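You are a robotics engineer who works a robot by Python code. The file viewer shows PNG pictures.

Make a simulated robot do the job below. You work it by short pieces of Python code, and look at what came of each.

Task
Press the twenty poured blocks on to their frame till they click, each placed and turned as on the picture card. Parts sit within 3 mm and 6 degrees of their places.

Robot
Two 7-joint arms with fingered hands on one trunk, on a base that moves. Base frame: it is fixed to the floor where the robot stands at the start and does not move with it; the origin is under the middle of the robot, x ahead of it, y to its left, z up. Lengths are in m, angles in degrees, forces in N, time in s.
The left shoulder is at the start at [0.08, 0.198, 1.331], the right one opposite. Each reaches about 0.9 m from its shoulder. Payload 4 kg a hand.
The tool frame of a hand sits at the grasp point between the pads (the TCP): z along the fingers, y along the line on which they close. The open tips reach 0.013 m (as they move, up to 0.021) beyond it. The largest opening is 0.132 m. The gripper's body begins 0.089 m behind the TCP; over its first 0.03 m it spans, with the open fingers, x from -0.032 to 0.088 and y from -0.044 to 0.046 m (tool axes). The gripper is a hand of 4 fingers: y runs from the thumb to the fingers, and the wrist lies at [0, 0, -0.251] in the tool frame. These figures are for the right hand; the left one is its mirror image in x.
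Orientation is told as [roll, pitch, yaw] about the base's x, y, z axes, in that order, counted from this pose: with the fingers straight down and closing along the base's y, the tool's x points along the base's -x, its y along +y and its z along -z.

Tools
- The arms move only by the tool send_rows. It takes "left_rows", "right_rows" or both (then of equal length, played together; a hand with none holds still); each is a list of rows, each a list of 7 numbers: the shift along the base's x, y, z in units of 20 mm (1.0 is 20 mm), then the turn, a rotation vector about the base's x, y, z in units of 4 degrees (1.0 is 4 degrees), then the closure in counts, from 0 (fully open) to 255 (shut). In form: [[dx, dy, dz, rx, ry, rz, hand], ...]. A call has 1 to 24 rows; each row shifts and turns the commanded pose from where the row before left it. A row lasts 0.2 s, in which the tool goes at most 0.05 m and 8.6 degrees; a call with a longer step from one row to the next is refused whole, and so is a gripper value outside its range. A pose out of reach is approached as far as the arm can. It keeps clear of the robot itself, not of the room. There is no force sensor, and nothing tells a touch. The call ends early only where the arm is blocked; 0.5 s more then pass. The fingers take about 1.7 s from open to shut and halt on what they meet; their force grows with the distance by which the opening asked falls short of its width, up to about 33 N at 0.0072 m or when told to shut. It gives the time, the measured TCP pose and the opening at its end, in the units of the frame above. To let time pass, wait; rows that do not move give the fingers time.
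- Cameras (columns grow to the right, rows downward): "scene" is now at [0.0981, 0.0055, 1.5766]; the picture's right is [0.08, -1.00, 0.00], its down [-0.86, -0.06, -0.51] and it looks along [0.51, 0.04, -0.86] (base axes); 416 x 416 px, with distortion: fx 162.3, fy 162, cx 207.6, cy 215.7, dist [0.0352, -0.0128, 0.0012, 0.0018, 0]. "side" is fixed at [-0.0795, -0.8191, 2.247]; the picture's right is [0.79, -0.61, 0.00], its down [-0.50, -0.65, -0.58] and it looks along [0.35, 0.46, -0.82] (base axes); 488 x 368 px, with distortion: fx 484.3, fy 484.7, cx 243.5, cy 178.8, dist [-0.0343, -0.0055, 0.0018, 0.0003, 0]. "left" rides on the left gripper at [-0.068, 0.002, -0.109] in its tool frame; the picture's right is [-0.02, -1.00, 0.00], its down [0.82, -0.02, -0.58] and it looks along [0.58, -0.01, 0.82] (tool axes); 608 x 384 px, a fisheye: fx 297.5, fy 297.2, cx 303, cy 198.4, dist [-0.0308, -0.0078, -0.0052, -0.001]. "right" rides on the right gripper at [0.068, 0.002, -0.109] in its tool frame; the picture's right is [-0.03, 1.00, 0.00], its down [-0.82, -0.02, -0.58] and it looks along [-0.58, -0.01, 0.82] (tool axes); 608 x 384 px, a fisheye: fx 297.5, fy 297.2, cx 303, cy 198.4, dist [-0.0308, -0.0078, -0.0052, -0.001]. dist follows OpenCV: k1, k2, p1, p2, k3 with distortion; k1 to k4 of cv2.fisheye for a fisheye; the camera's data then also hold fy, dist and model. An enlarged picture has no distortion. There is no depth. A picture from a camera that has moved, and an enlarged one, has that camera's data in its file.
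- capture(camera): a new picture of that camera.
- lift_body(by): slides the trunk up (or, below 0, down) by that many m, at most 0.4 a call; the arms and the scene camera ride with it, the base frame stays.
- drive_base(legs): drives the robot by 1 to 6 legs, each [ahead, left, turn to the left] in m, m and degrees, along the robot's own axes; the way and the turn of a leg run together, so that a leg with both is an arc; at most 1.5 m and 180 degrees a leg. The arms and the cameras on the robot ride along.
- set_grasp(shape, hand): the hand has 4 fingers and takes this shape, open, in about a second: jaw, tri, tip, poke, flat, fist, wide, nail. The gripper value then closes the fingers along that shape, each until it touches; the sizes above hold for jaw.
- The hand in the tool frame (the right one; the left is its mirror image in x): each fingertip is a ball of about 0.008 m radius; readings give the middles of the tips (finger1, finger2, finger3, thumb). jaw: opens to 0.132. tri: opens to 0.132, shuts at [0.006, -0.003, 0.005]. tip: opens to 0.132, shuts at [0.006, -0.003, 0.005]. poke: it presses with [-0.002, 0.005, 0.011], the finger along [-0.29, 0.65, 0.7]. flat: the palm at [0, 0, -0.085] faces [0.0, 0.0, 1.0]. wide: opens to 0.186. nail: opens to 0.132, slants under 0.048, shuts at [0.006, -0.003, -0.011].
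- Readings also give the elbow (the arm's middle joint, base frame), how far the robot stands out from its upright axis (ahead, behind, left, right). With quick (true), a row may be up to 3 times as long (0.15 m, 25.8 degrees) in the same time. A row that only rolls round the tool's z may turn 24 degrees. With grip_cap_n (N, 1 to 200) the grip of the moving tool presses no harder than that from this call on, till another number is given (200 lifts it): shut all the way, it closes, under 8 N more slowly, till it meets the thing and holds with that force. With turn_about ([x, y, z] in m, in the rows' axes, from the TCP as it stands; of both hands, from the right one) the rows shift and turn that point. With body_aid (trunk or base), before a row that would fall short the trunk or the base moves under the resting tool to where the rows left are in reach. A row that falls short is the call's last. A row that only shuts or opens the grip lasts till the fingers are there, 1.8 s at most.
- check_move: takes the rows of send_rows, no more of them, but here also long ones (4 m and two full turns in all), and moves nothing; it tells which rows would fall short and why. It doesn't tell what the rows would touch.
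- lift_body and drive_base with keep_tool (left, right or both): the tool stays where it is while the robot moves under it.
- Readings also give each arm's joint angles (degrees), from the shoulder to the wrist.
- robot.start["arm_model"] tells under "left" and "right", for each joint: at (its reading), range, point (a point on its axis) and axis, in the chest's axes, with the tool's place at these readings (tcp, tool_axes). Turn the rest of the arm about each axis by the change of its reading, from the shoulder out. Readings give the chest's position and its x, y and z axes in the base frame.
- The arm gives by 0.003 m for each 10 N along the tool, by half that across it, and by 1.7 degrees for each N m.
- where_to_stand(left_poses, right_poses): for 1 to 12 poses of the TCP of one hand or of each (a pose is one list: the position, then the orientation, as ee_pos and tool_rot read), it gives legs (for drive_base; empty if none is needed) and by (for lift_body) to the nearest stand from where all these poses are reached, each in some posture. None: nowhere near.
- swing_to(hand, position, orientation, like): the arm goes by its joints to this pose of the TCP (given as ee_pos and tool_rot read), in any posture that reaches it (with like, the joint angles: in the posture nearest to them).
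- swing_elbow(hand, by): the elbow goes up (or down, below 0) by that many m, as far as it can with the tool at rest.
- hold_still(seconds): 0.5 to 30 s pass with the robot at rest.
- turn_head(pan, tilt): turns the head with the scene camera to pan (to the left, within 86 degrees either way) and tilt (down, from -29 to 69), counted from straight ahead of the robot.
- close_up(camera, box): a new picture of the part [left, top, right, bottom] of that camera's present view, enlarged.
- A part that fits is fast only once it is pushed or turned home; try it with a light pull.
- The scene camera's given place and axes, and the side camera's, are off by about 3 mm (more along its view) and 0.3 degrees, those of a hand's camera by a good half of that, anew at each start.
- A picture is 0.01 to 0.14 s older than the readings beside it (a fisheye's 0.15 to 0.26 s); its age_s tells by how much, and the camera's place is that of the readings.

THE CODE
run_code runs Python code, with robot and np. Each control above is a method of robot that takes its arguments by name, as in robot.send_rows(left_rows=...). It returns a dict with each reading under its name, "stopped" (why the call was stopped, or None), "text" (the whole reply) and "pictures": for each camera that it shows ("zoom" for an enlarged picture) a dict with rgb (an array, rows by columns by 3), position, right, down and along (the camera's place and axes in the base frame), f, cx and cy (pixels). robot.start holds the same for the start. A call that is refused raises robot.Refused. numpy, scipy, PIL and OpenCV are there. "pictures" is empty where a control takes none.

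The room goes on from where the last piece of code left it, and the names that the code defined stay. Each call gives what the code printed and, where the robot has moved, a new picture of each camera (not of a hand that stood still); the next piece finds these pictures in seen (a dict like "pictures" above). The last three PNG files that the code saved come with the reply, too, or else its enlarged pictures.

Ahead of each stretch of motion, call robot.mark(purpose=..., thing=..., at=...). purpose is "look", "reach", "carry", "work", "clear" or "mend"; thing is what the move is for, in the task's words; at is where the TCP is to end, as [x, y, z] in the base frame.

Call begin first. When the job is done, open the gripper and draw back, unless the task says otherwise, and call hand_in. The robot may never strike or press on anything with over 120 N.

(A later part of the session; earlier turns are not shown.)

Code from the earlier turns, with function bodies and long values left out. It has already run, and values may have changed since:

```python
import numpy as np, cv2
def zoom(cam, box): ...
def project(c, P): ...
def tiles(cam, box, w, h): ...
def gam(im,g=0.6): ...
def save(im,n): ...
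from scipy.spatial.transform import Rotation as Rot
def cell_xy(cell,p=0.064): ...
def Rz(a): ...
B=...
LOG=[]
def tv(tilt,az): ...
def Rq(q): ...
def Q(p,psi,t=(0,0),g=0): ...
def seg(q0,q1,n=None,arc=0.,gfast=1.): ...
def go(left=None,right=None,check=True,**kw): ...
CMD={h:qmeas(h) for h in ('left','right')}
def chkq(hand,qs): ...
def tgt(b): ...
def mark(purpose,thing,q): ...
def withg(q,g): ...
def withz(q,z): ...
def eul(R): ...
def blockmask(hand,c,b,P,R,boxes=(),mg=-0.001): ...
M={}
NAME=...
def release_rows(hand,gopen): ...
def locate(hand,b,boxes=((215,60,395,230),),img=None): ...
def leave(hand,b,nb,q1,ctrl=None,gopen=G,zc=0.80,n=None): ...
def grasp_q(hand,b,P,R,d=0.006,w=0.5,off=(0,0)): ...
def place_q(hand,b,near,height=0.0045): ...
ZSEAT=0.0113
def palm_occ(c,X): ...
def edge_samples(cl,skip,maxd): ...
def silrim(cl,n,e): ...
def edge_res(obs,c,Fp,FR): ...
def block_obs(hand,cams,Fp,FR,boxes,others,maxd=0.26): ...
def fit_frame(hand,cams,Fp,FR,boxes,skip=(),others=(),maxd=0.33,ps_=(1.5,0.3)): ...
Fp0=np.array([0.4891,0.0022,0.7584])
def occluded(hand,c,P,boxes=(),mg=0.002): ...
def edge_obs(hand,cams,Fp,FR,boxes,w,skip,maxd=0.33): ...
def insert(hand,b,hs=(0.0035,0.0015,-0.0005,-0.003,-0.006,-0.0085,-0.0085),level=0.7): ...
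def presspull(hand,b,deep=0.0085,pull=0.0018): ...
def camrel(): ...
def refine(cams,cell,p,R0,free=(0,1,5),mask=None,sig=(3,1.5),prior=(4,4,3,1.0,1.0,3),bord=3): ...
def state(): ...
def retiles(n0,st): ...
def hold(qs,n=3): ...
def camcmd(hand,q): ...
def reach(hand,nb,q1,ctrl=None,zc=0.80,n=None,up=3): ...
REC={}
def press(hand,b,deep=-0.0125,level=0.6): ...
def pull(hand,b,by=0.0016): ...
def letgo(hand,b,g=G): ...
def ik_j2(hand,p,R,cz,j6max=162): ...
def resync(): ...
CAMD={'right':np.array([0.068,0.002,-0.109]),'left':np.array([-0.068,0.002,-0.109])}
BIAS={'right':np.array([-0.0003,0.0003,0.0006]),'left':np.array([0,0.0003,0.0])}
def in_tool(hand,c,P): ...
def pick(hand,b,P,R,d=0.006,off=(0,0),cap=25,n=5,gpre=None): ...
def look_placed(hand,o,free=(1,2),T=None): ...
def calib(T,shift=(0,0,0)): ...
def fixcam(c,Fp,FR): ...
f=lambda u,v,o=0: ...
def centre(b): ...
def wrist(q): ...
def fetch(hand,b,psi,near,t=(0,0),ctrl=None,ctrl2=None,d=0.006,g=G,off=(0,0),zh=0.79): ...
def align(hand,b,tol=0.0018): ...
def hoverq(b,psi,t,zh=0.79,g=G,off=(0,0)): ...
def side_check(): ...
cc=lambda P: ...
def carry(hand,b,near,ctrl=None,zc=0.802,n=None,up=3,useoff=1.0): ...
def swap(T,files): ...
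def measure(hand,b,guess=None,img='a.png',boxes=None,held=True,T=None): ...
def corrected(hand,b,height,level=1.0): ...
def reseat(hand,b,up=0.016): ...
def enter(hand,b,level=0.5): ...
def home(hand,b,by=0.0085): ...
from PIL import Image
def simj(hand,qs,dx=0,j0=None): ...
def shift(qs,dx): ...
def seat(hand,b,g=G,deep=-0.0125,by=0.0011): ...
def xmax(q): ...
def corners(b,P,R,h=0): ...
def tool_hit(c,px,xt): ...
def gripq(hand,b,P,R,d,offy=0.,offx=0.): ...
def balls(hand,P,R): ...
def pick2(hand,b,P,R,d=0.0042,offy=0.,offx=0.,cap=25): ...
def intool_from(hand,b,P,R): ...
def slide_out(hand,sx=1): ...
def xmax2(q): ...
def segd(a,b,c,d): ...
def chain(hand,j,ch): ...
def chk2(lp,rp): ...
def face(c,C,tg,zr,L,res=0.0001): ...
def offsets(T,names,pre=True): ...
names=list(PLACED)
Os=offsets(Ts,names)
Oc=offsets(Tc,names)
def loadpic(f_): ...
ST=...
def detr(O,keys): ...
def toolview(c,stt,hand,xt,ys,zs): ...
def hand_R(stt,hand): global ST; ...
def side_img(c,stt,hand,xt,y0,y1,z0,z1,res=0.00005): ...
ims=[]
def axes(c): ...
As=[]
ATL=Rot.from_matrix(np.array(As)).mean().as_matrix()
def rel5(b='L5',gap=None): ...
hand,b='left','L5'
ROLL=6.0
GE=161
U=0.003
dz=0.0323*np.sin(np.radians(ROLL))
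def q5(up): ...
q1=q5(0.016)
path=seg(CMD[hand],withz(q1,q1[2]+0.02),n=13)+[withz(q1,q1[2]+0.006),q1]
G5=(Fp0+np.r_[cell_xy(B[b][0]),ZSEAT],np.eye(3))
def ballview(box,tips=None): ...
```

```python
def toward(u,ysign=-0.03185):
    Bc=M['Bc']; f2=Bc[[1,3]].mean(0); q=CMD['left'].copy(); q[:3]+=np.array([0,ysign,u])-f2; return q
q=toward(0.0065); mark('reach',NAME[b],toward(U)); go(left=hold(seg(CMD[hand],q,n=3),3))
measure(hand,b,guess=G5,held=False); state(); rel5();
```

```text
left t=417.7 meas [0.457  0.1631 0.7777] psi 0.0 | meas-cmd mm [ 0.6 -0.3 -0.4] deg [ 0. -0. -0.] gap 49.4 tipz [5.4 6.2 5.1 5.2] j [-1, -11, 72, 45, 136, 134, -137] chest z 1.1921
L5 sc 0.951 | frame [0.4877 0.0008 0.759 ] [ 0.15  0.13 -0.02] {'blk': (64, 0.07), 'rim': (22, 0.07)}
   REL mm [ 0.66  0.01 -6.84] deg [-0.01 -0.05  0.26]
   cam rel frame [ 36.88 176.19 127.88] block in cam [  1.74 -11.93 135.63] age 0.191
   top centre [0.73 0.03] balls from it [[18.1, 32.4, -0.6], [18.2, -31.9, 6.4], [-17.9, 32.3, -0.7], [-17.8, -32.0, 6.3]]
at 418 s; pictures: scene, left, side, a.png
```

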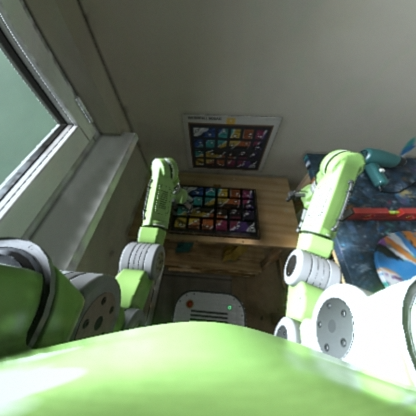

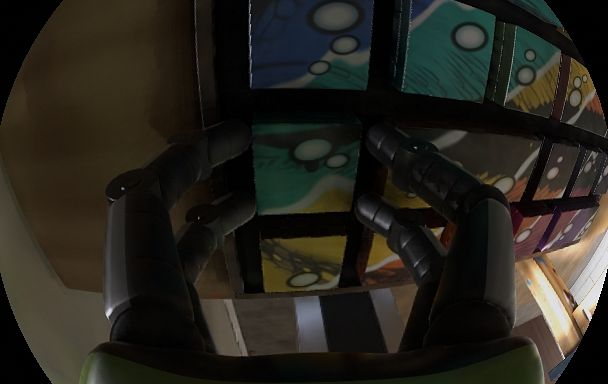

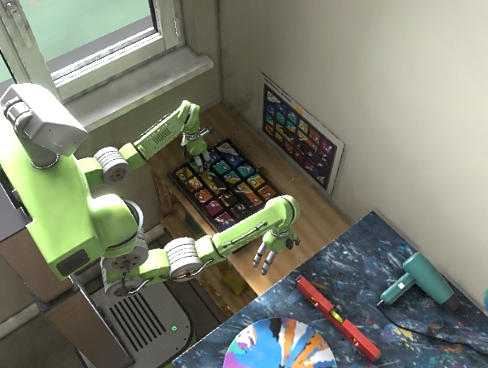

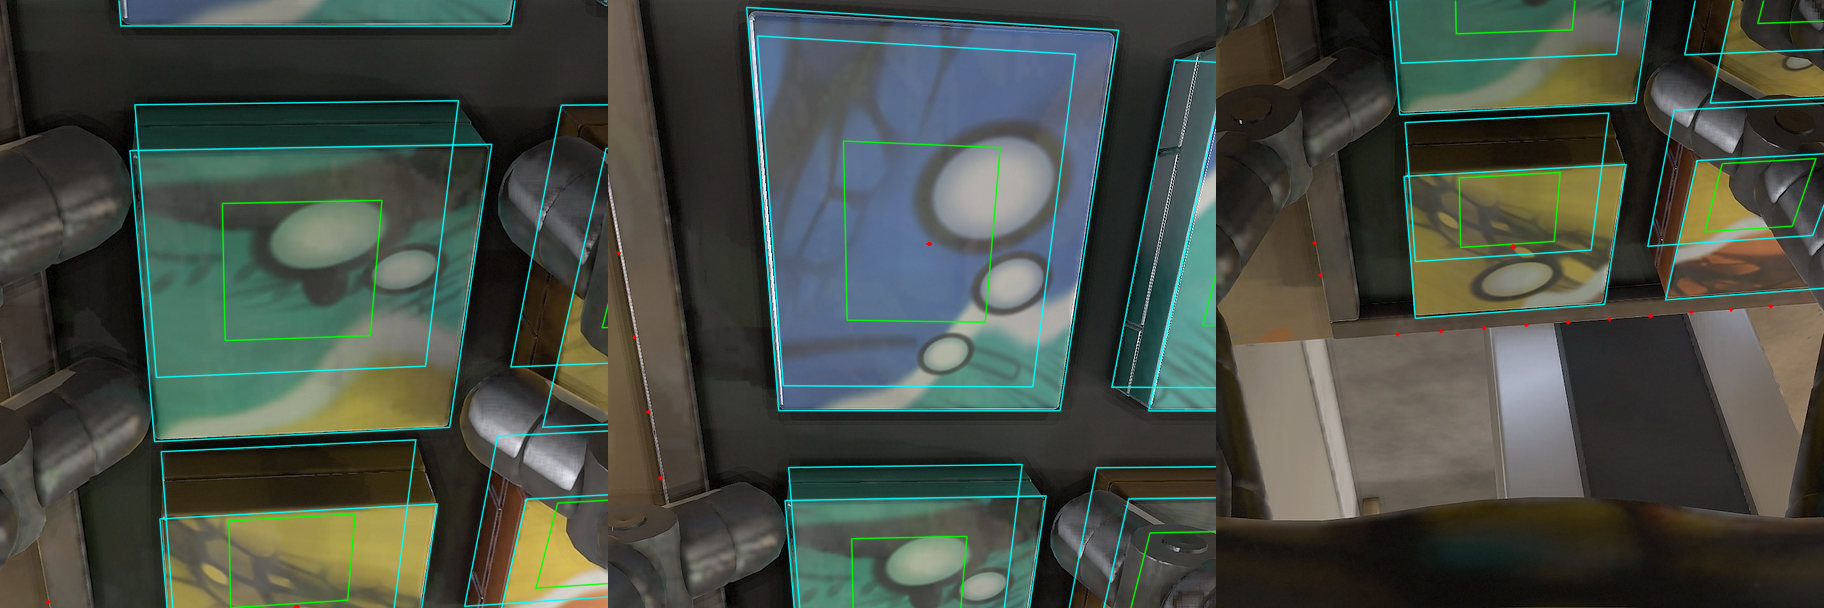

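```python
q=toward(U); mark('reach',NAME[b],q); go(left=hold([q],3))
measure(hand,b,guess=G5,held=False); state(); rel5(); OPEN5=(camrel().copy(),CMD[hand].copy(),M['rel'].copy(),M['ang'].copy())
```

```text
left t=418.6 meas [0.4556 0.1631 0.7751] psi 0.0 | meas-cmd mm [-0.5 -0.4  0.4] deg [ 0. -0. -0.] gap 49.4 tipz [5.4 6.2 5.1 5.2] j [-1, -11, 72, 45, 137, 134, -137] chest z 1.1921
L5 sc 0.951 | frame [0.4885 0.001  0.7577] [0.16 0.22 0.04] {'blk': (64, 0.06), 'rim': (13, 0.02)}
   REL mm [ 0.67 -0.1  -6.9 ] deg [-0.06 -0.14  0.35]
   cam rel frame [ 36.77 176.01 125.39] block in cam [  1.95 -10.56 133.59] age 0.191
   top centre [ 0.75 -0.05] balls from it [[18.0, 32.3, -3.1], [18.2, -32.0, 3.9], [-18.0, 32.2, -3.2], [-17.8, -32.1, 3.8]]
at 419 s; pictures: scene, side, a.png
```

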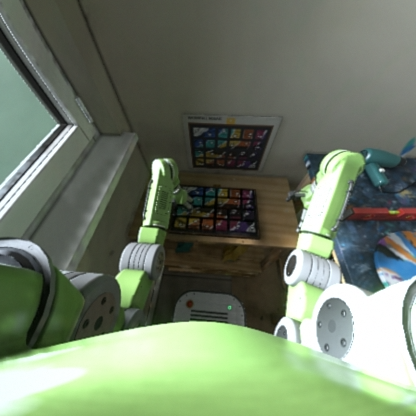

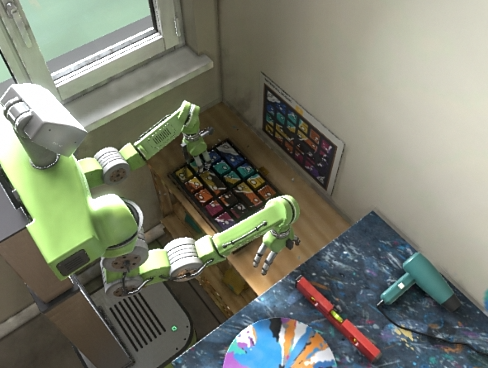

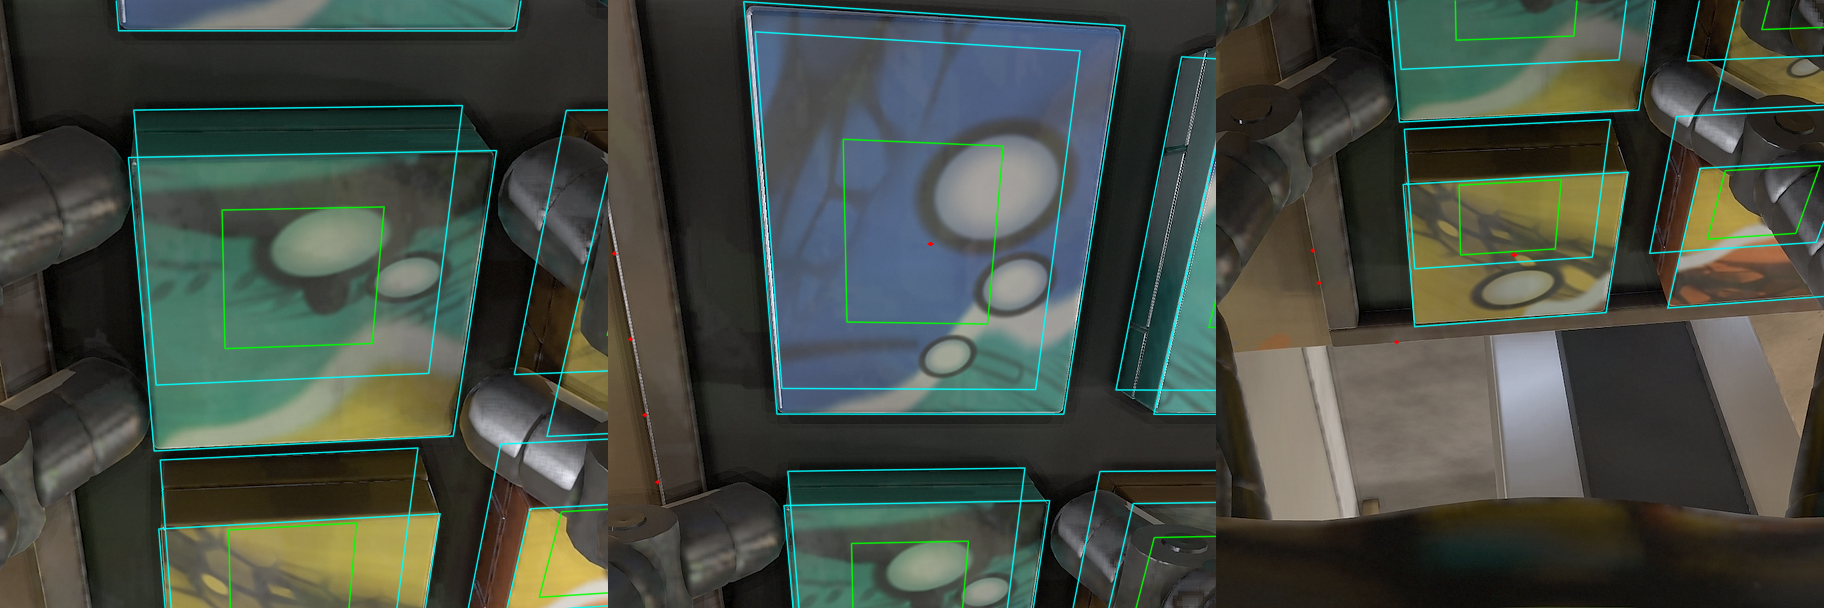

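```python
q=toward(U-0.0001,-0.0318); mark('reach',NAME[b],q); go(left=hold([q],2))
measure(hand,b,guess=G5,held=False); state(); rel5(); OPEN5=(camrel().copy(),CMD[hand].copy(),M['rel'].copy(),M['ang'].copy())
save(np.hstack([ballview((180,110,290,220)),ballview((330,110,440,220))]),'b.png')
```

```text
left t=419.3 meas [0.4566 0.164  0.7737] psi 0.0 | meas-cmd mm [ 0.7  0.3 -0.1] deg [ 0. -0. -0.] gap 49.5 tipz [5.4 6.2 5.1 4.9] j [-1, -11, 72, 45, 137, 134, -137] chest z 1.1921
L5 sc 0.953 | frame [0.4887 0.0009 0.7583] [ 0.14  0.13 -0.06] {'blk': (64, 0.04), 'rim': (13, 0.03)}
   REL mm [ 0.76 -0.08 -6.77] deg [-0.1  -0.13  0.32]
   cam rel frame [ 36.47 176.95 123.7 ] block in cam [  3.05  -9.87 132.  ] age 0.191
   top centre [ 0.76 -0.04] balls from it [[17.7, 33.2, -4.8], [17.8, -31.1, 2.2], [-18.3, 33.1, -4.9], [-18.2, -31.2, 2.1]]
at 419 s; pictures: scene, side, a.png, b.png
```

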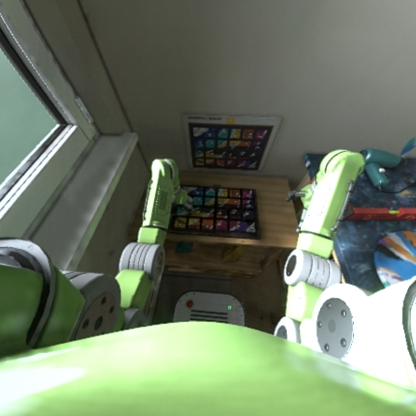

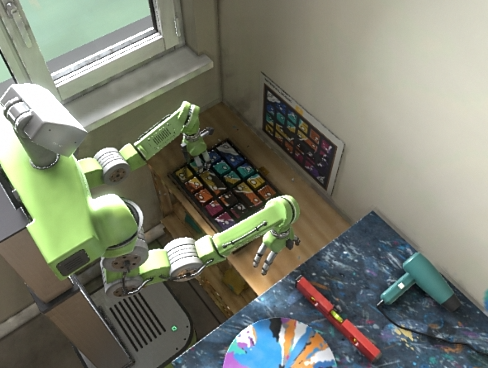

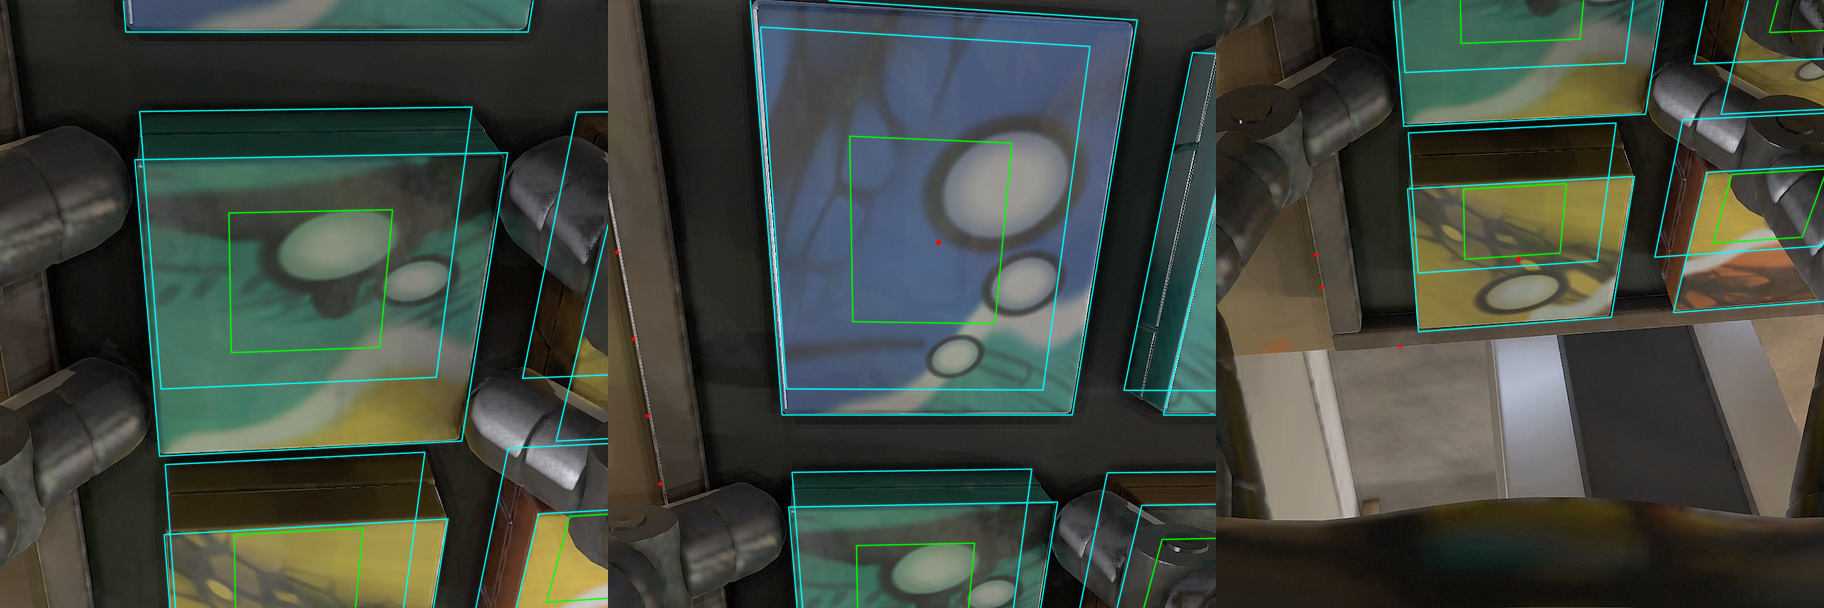

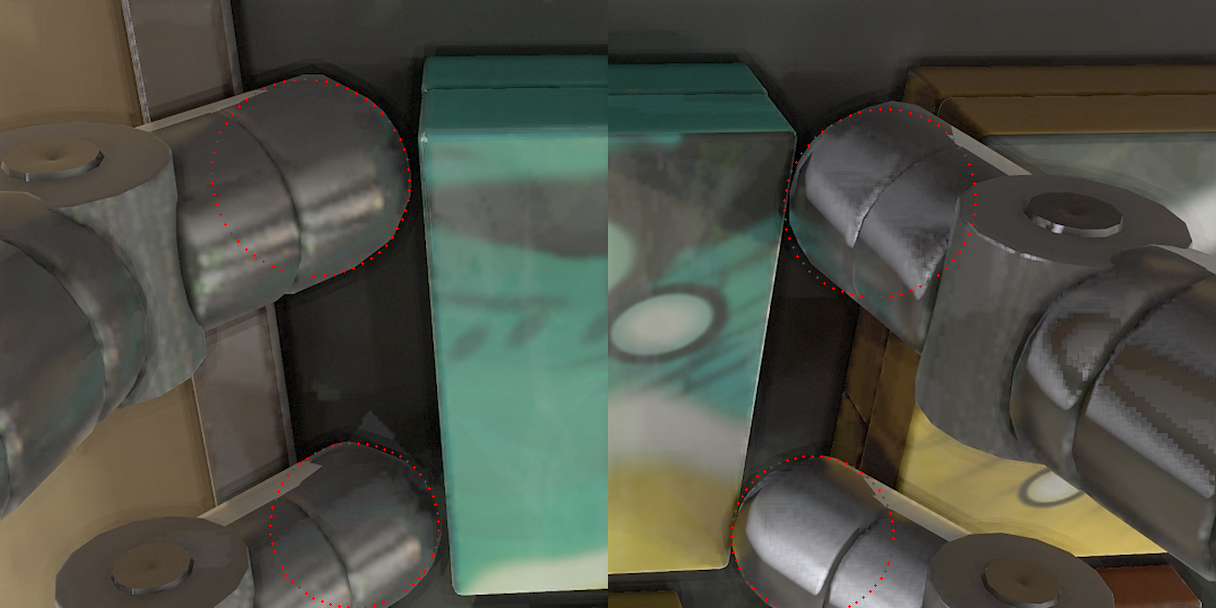

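```python
q=withg(CMD[hand],255); q[1]-=0.0005; mark('work',NAME[b],q)
go(left=[q,q,q],grip_cap_n=15)
measure(hand,b,guess=G5,held=True); state(); rel5(gap=ST['left_finger_gap']); print(ST['left_fingertips']); GRIP5=(camrel().copy(),CMD[hand].copy(),M['rel'].copy(),M['ang'].copy())
```

```text
left t=420.4 meas [0.4572 0.1625 0.7746] psi 0.3 | meas-cmd mm [ 1.3 -0.7  0.8] deg [ 0.3 -0.2 -0. ] gap 43.6 tipz [4.8 4.6 4.5 5.2] j [-1, -11, 72, 45, 137, 134, -137] chest z 1.1921
L5 sc 0.945 | frame [ 4.885e-01 -6.000e-04  7.597e-01] [-0.01  0.22 -0.07] {'blk': (64, 0.05), 'rim': (15, 0.02)}
   REL mm [ 0.31 -0.43 -6.83] deg [-0.06  0.01  0.8 ]
   cam rel frame [ 36.29 176.25 124.2 ] block in cam [  2.42  -9.99 132.55] age 0.192
   top centre [ 0.4  -0.39] balls from it [[17.9, 30.1, -4.1], [18.0, -29.1, 2.5], [-18.1, 30.0, -4.2], [-18.0, -29.2, 2.4]]
[[-0.018, 0.0291, 0.0048], [0.0184, 0.0289, 0.0046], [0.0181, -0.0292, 0.0045], [-0.0191, -0.0288, 0.0052]]
at 420 s; pictures: scene, left, side, a.png
```

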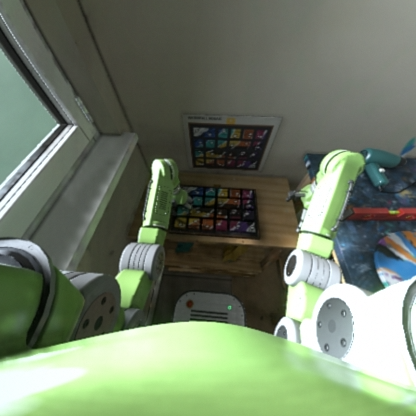

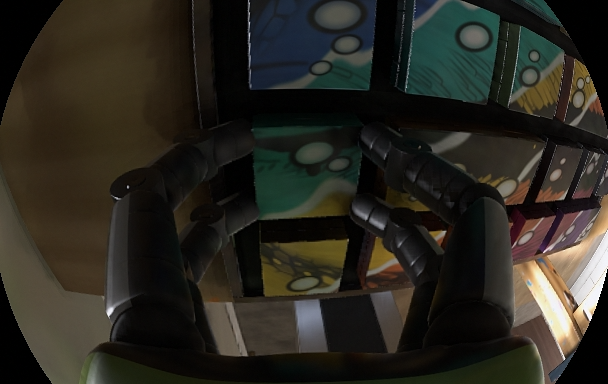

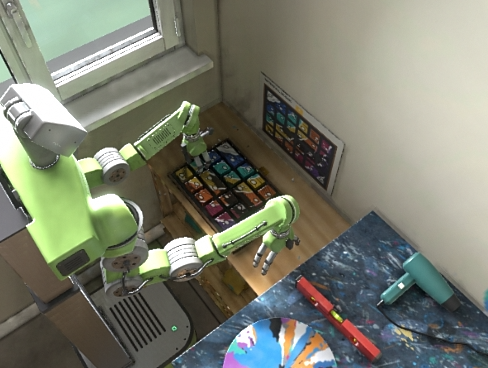

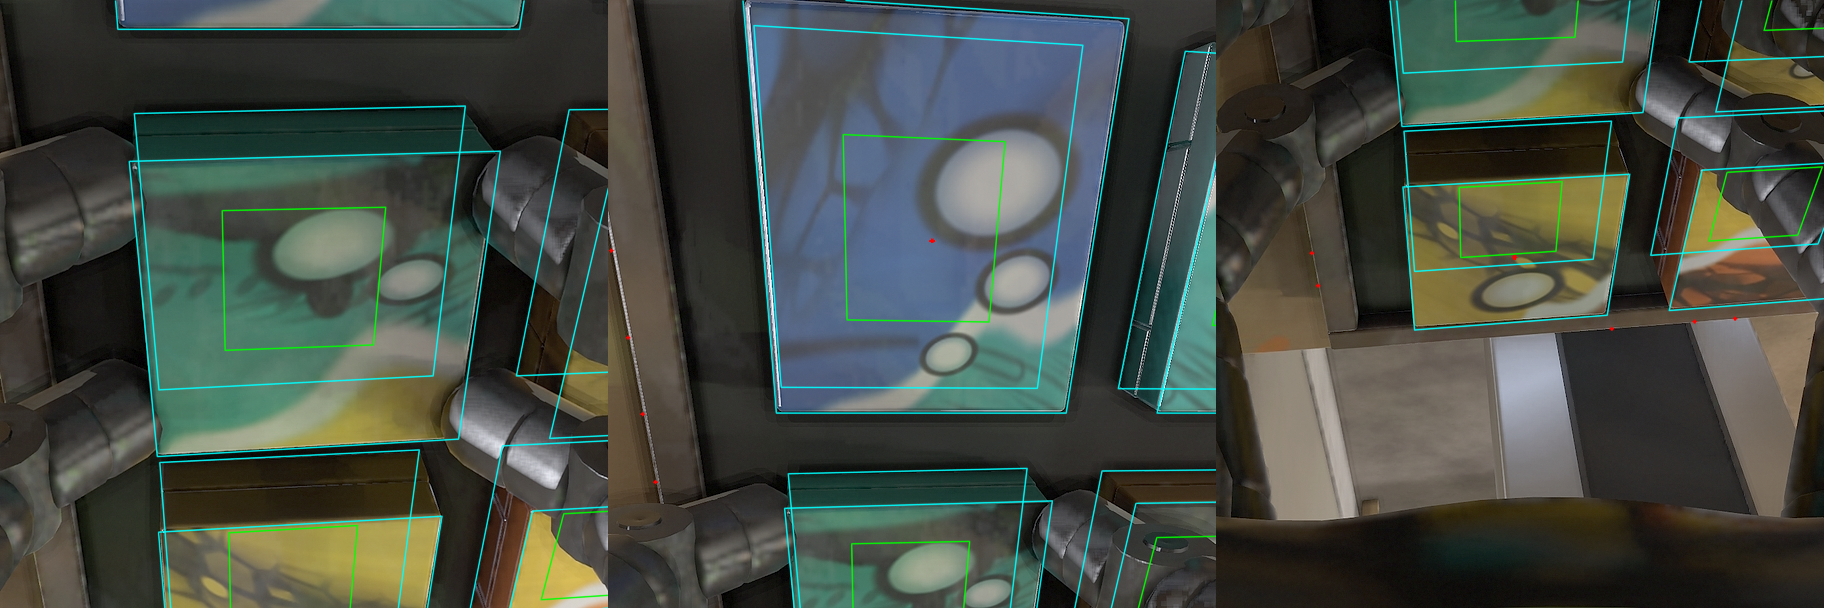

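```python
q=withz(CMD[hand],CMD[hand][2]+0.0011); mark('work',NAME[b],q)
go(left=hold([q],3))
measure(hand,b,guess=G5,held=True); state(); rel5(gap=ST['left_finger_gap']);
```

```text
left t=421.4 meas [0.4571 0.1626 0.7747] psi 0.2 | meas-cmd mm [ 1.2 -0.6 -0.2] deg [ 0.2 -0.3 -0. ] gap 43.6 tipz [4.8 4.6 4.5 5.2] j [-1, -12, 72, 46, 137, 134, -137] chest z 1.1921
L5 sc 0.948 | frame [ 4.886e-01 -7.000e-04  7.594e-01] [ 0.09  0.23 -0.07] {'blk': (64, 0.04), 'rim': (13, 0.02)}
   REL mm [ 0.16 -0.28 -6.91] deg [-0.18 -0.    0.79]
   cam rel frame [ 36.02 176.8  124.24] block in cam [  2.4  -10.11 132.63] age 0.192
   top centre [ 0.28 -0.19] balls from it [[17.8, 30.1, -4.1], [17.9, -29.1, 2.7], [-18.2, 30.0, -4.2], [-18.1, -29.2, 2.5]]
at 421 s; pictures: scene, side, a.png
```

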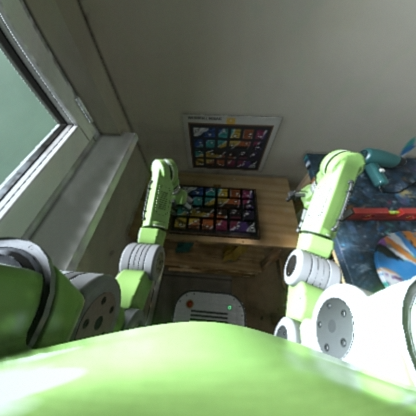

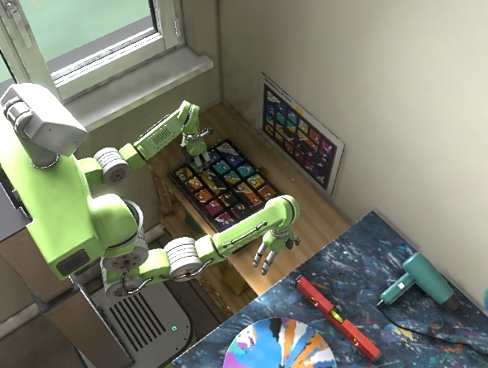

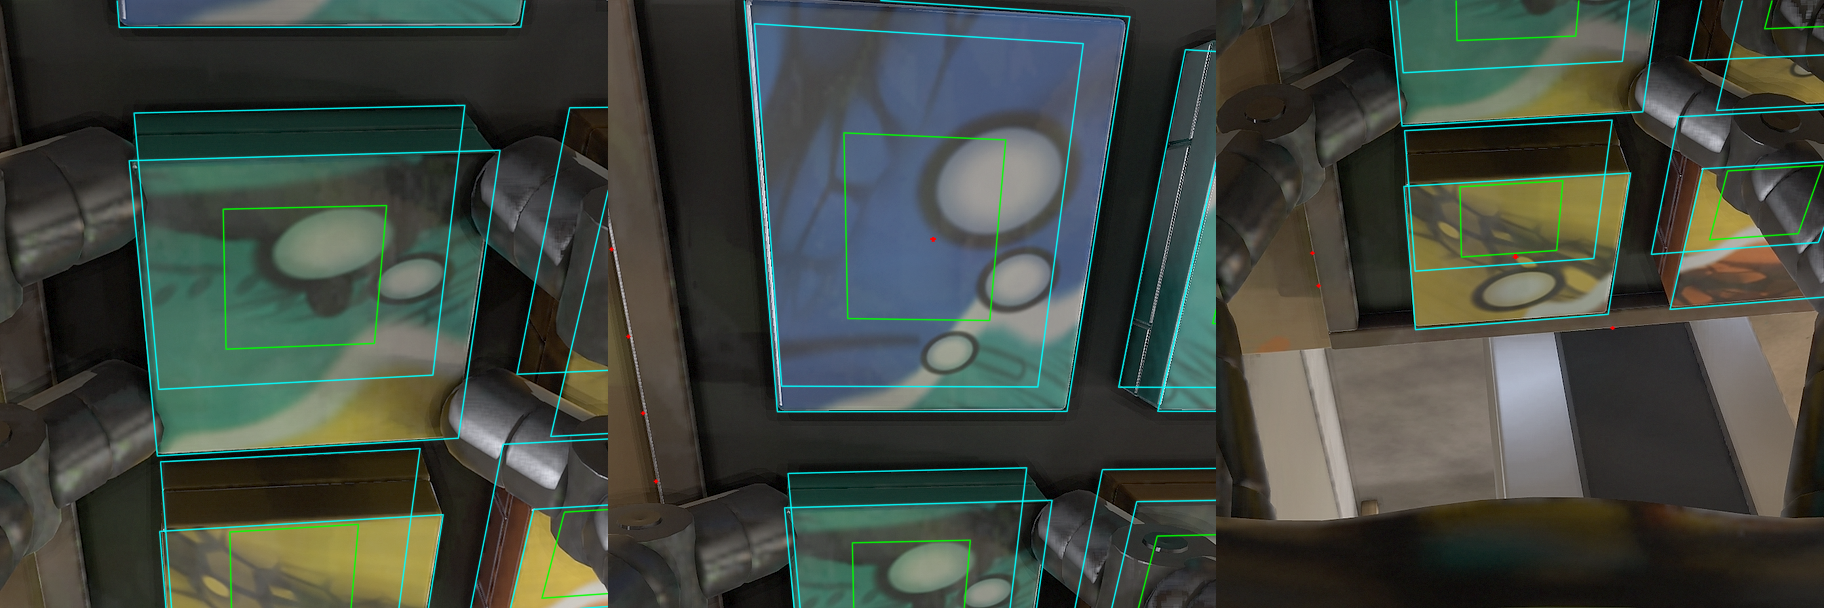

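```python
q=withz(CMD[hand],CMD[hand][2]+0.0006); mark('work',NAME[b],q)
go(left=hold([q],3))
measure(hand,b,guess=G5,held=True); state(); rel5(gap=ST['left_finger_gap']);
```

```text
left t=422.3 meas [0.4573 0.1627 0.7751] psi 0.0 | meas-cmd mm [ 1.4 -0.5 -0.4] deg [ 0.  -0.5  0.2] gap 43.5 tipz [4.8 4.6 4.2 3.9] j [-1, -11, 72, 45, 137, 134, -137] chest z 1.1921
L5 sc 0.948 | frame [4.887e-01 3.000e-04 7.593e-01] [0.06 0.14 0.01] {'blk': (64, 0.04), 'rim': (13, 0.03)}
   REL mm [ 0.08 -0.27 -6.93] deg [-0.09 -0.02  0.8 ]
   cam rel frame [ 36.21 177.06 124.45] block in cam [  2.46 -10.17 133.  ] age 0.192
   top centre [ 0.21 -0.2 ] balls from it [[18.0, 30.2, -3.8], [18.1, -29.0, 3.0], [-18.0, 30.1, -3.9], [-17.9, -29.0, 2.9]]
at 422 s; pictures: scene, side, a.png
```

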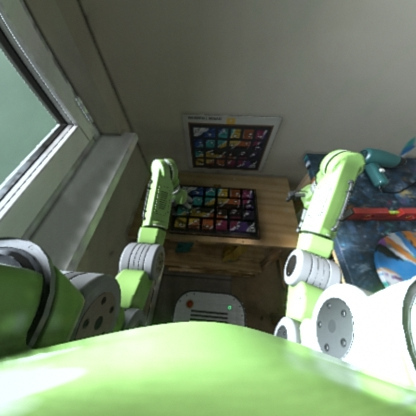

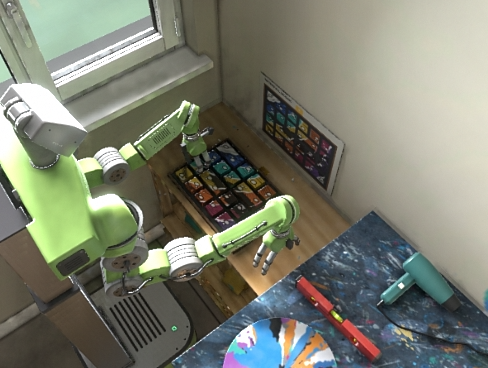

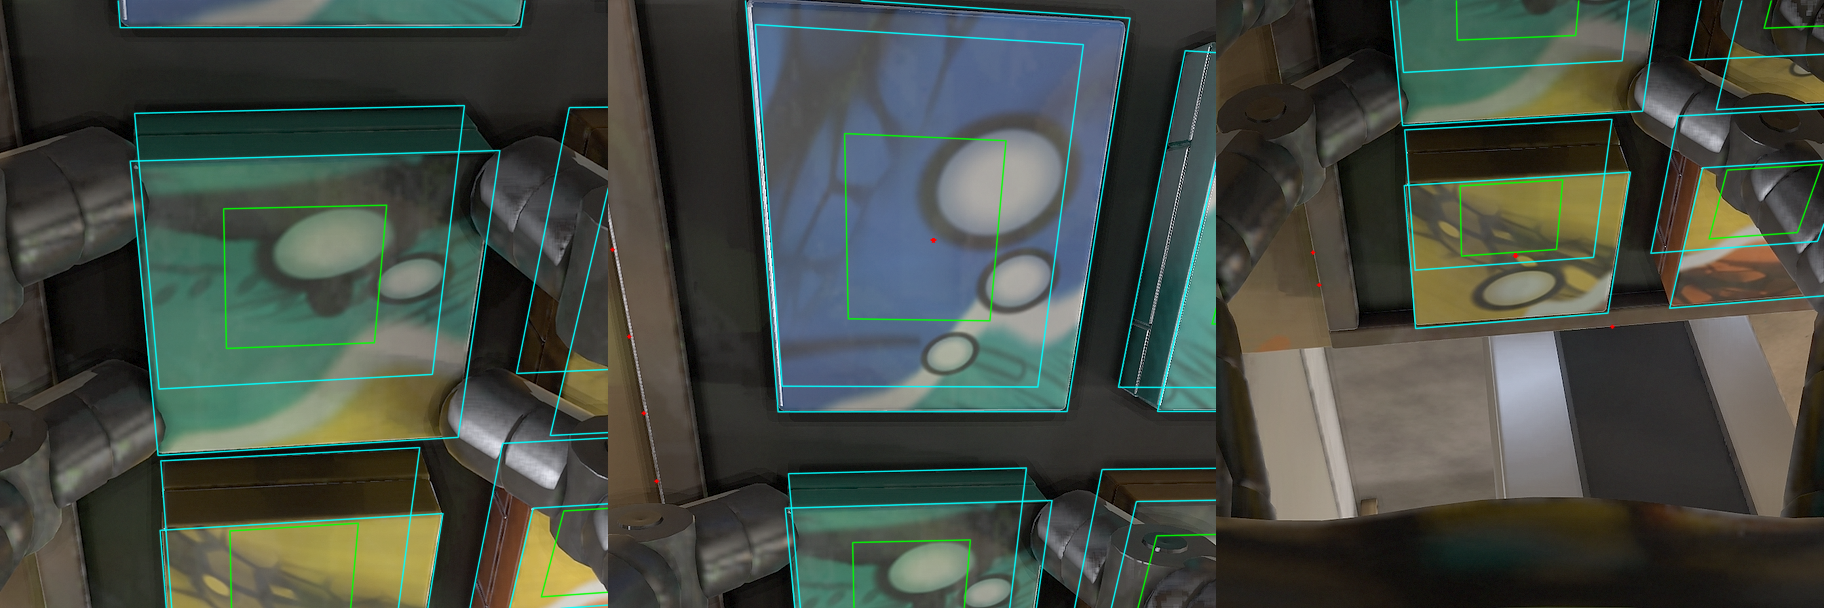

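```python
cu=camrel()[2]; q=withg(CMD[hand],GE); mark('clear',NAME[b],q); go(left=[q,q])
measure(hand,b,guess=G5,held=False); state(); rel5(); print('spring %.2f mm'%((camrel()[2]-cu)*1000))
```

```text
left t=423.5 meas [0.4566 0.1632 0.7751] psi 0.1 | meas-cmd mm [ 0.7 -0.  -0.4] deg [ 0.1 -0.1 -0. ] gap 48.7 tipz [4.8 4.7 5.9 4.1] j [-1, -11, 72, 45, 136, 134, -137] chest z 1.1921
L5 sc 0.949 | frame [4.873e-01 4.000e-04 7.578e-01] [ 0.19  0.22 -0.04] {'blk': (64, 0.04), 'rim': (13, 0.02)}
   REL mm [ 0.3  -0.08 -6.69] deg [-0.08 -0.31  0.62]
   cam rel frame [ 37.11 176.33 125.93] block in cam [  2.11 -10.07 134.35] age 0.192
   top centre [ 0.2  -0.05] balls from it [[19.0, 32.6, -2.6], [19.1, -31.7, 4.4], [-17.0, 32.5, -2.7], [-16.9, -31.8, 4.3]]
spring 1.48 mm
at 424 s; pictures: scene, left, side, a.png
```

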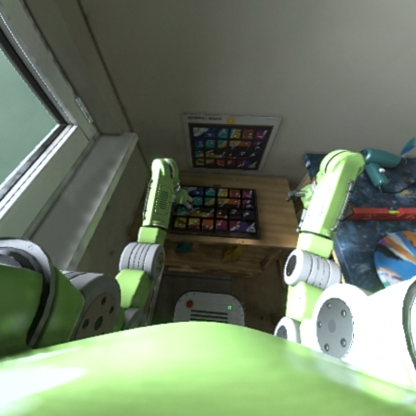

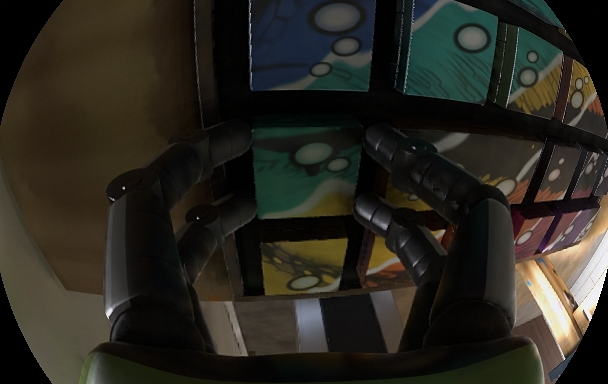

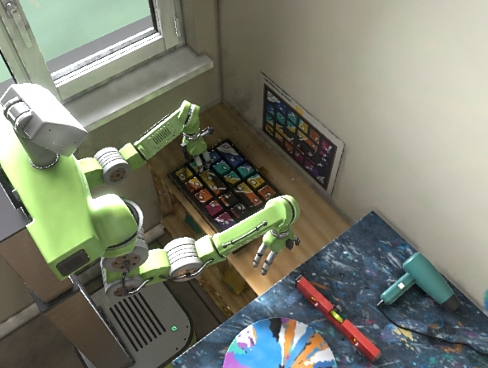

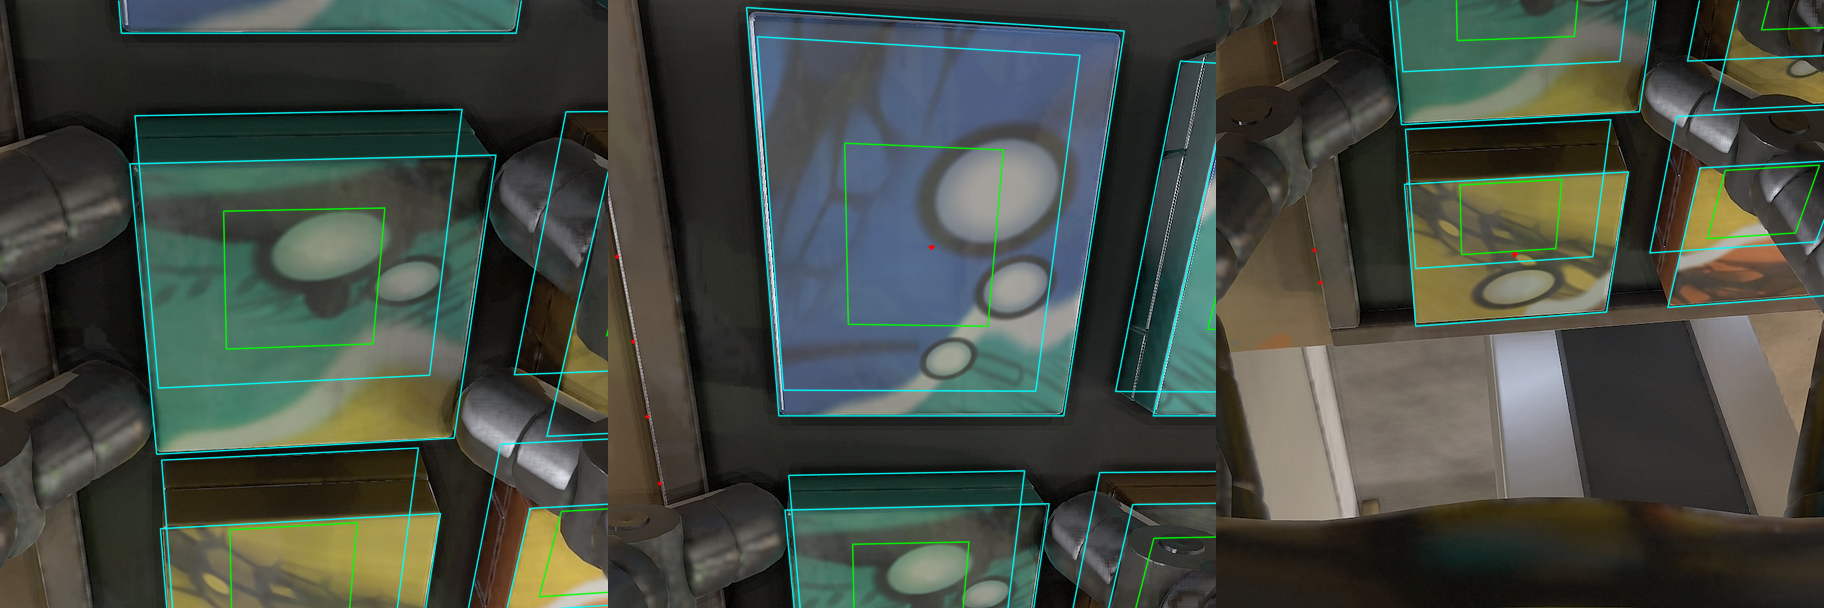

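```python
q0=CMD['left'].copy(); q1=Q([0.50,0.275,0.865],5,g=0); mark('clear',NAME['L5'],q1)
u1=withz(q0,q0[2]+0.004); u2=withz(q0,q0[2]+0.014); u3=withz(q0,q0[2]+0.028)
go(left=hold([u1,u2,u3]+seg(u3,q1,n=8),1))
Ts=tiles('side',[175,120,310,265],82,62); Os2=offsets(Ts,names)
Tc=tiles('scene',[165,178,268,240],72,72); Oc2=offsets(Tc,names)
ks=[k for k in names if Os2[k][2]>0.9]
X=np.array([[1,*cell_xy(B[k][0])] for k in ks]); Y=np.array([Os2[k][0]-Oc2[k][0] for k in ks]); Rs=Y-X@np.linalg.lstsq(X,Y,rcond=None)[0]
dm=np.median([Oc2[k][0]-Oc[k][0] for k in names],0)
for k in names:
    s_='%s scene sc %.2f moved %s'%(k,Oc2[k][2],(Oc2[k][0]-Oc[k][0]-dm).round(2))
    if k in ks:
        v=Os2[k][1]-Oc2[k][1]; s_+=' | side %s moved %s height %.2f'%(Os2[k][0].round(2),(Os2[k][0]-Os[k][0]).round(2),Rs[ks.index(k)]@v/(v@v))
    print(s_)
c=robot.close_up(camera='scene',box=[150,105,290,250])['pictures']['zoom']['rgb']; Image.fromarray(gam(c)).resize((832,832),Image.LANCZOS).save('c.png')
```

```text
left t=426.4 meas [0.5023 0.2741 0.8636] psi 5.0 | meas-cmd mm [ 2.3 -0.9 -1.4] deg [ 0.  -0.2 -0. ] gap 128.9 tipz [5.1 5.8 5.6 5.9] j [9, 6, 78, 27, 123, 144, -151] chest z 1.1921
R5 scene sc 0.99 moved [-0.01  0.01] | side [-0.72 -0.7 ] moved [-0.    0.01] height -0.08
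R0 scene sc 0.99 moved [ 0.01 -0.05]
R3 scene sc 0.98 moved [ 0.02 -0.01] | side [-0.5 -0.7] moved [0.01 0.  ] height 0.14
R2 scene sc 0.99 moved [ 0.   -0.03]
R6 scene sc 0.99 moved [-0.03  0.  ] | side [-0.91 -0.28] moved [-0.02  0.  ] height -0.05
L8 scene sc 0.97 moved [ 0. -0.] | side [-0.59 -0.82] moved [-0.    0.01] height 0.06
L6 scene sc 0.99 moved [-0.02  0.01]
L7 scene sc 0.99 moved [ 0.01 -0.  ] | side [-0.64 -0.77] moved [ 0.01 -0.02] height 0.10
L4 scene sc 0.98 moved [-0.05  0.1 ] | side [-0.63 -0.25] moved [-0.03  0.06] height 0.08
L5 scene sc 0.99 moved [-0.44  0.05] | side [-0.25 -0.89] moved [-0.45  0.08] height -0.13
L2 scene sc 0.99 moved [0.02 0.  ] | side [-0.49 -1.07] moved [ 0.01 -0.01] height 0.08
L3 scene sc 0.99 moved [-0.01 -0.03] | side [-0.73 -0.5 ] moved [ 0.01 -0.02] height 0.04
R1 scene sc 0.99 moved [-0.    0.02] | side [-0.37 -1.13] moved [-0.01  0.01] height -0.19
R4 scene sc 0.99 moved [ 0.02 -0.01] | side [-0.56 -0.41] moved [0.   0.01] height 0.07
L1 scene sc 0.98 moved [0.01 0.04] | side [-0.71 -0.83] moved [0.   0.02] height -0.08
F1 scene sc 0.98 moved [-0.    0.02] | side [-0.35 -1.25] moved [ 0. -0.] height -0.06
F2 scene sc 0.99 moved [ 0. -0.] | side [-0.56 -0.86] moved [-0.   -0.01] height 0.07
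F3 scene sc 0.99 moved [ 0.01 -0.01] | side [-0.81 -0.71] moved [-0.01  0.  ] height -0.16
F4 scene sc 0.97 moved [-0.05 -0.02]
R7 scene sc 0.99 moved [-0.04  0.01] | side [-0.65 -0.64] moved [ 0.01 -0.03] height 0.09
at 426 s; pictures: scene, left, side, c.png
```

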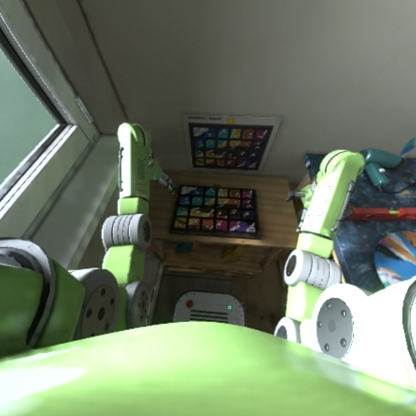

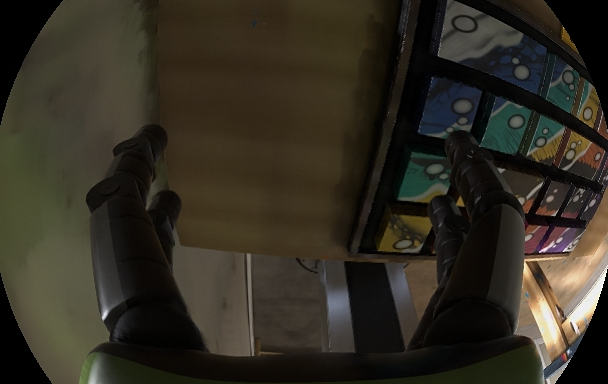

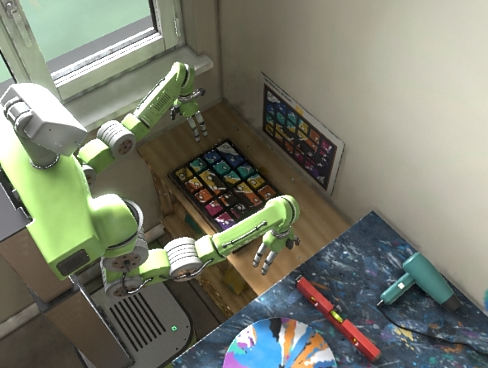

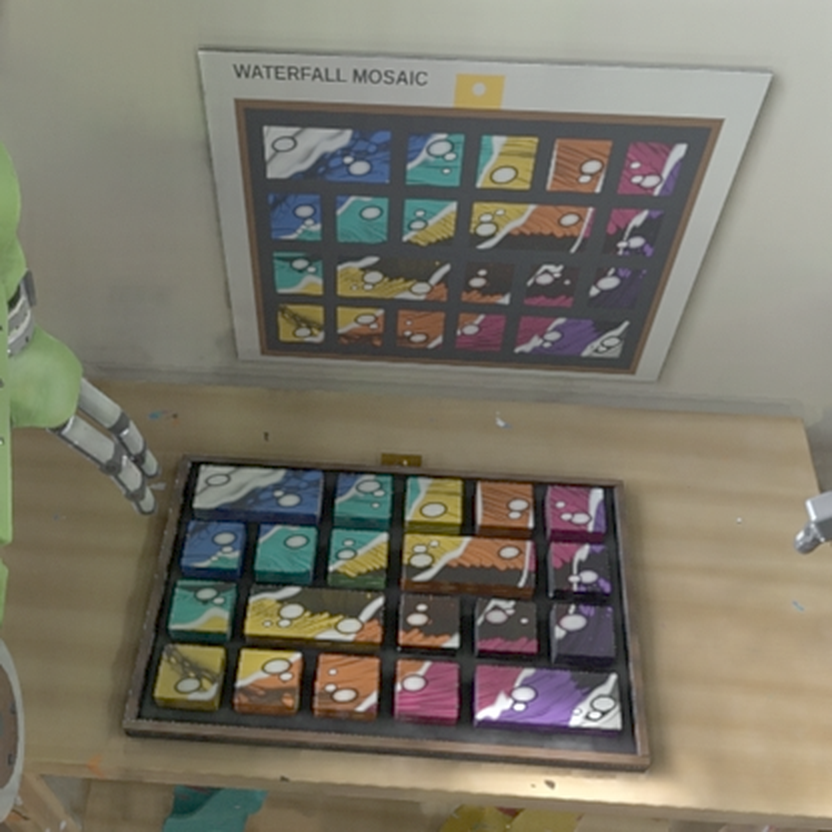

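Request:
hand_in()

```text
Handed in.
```

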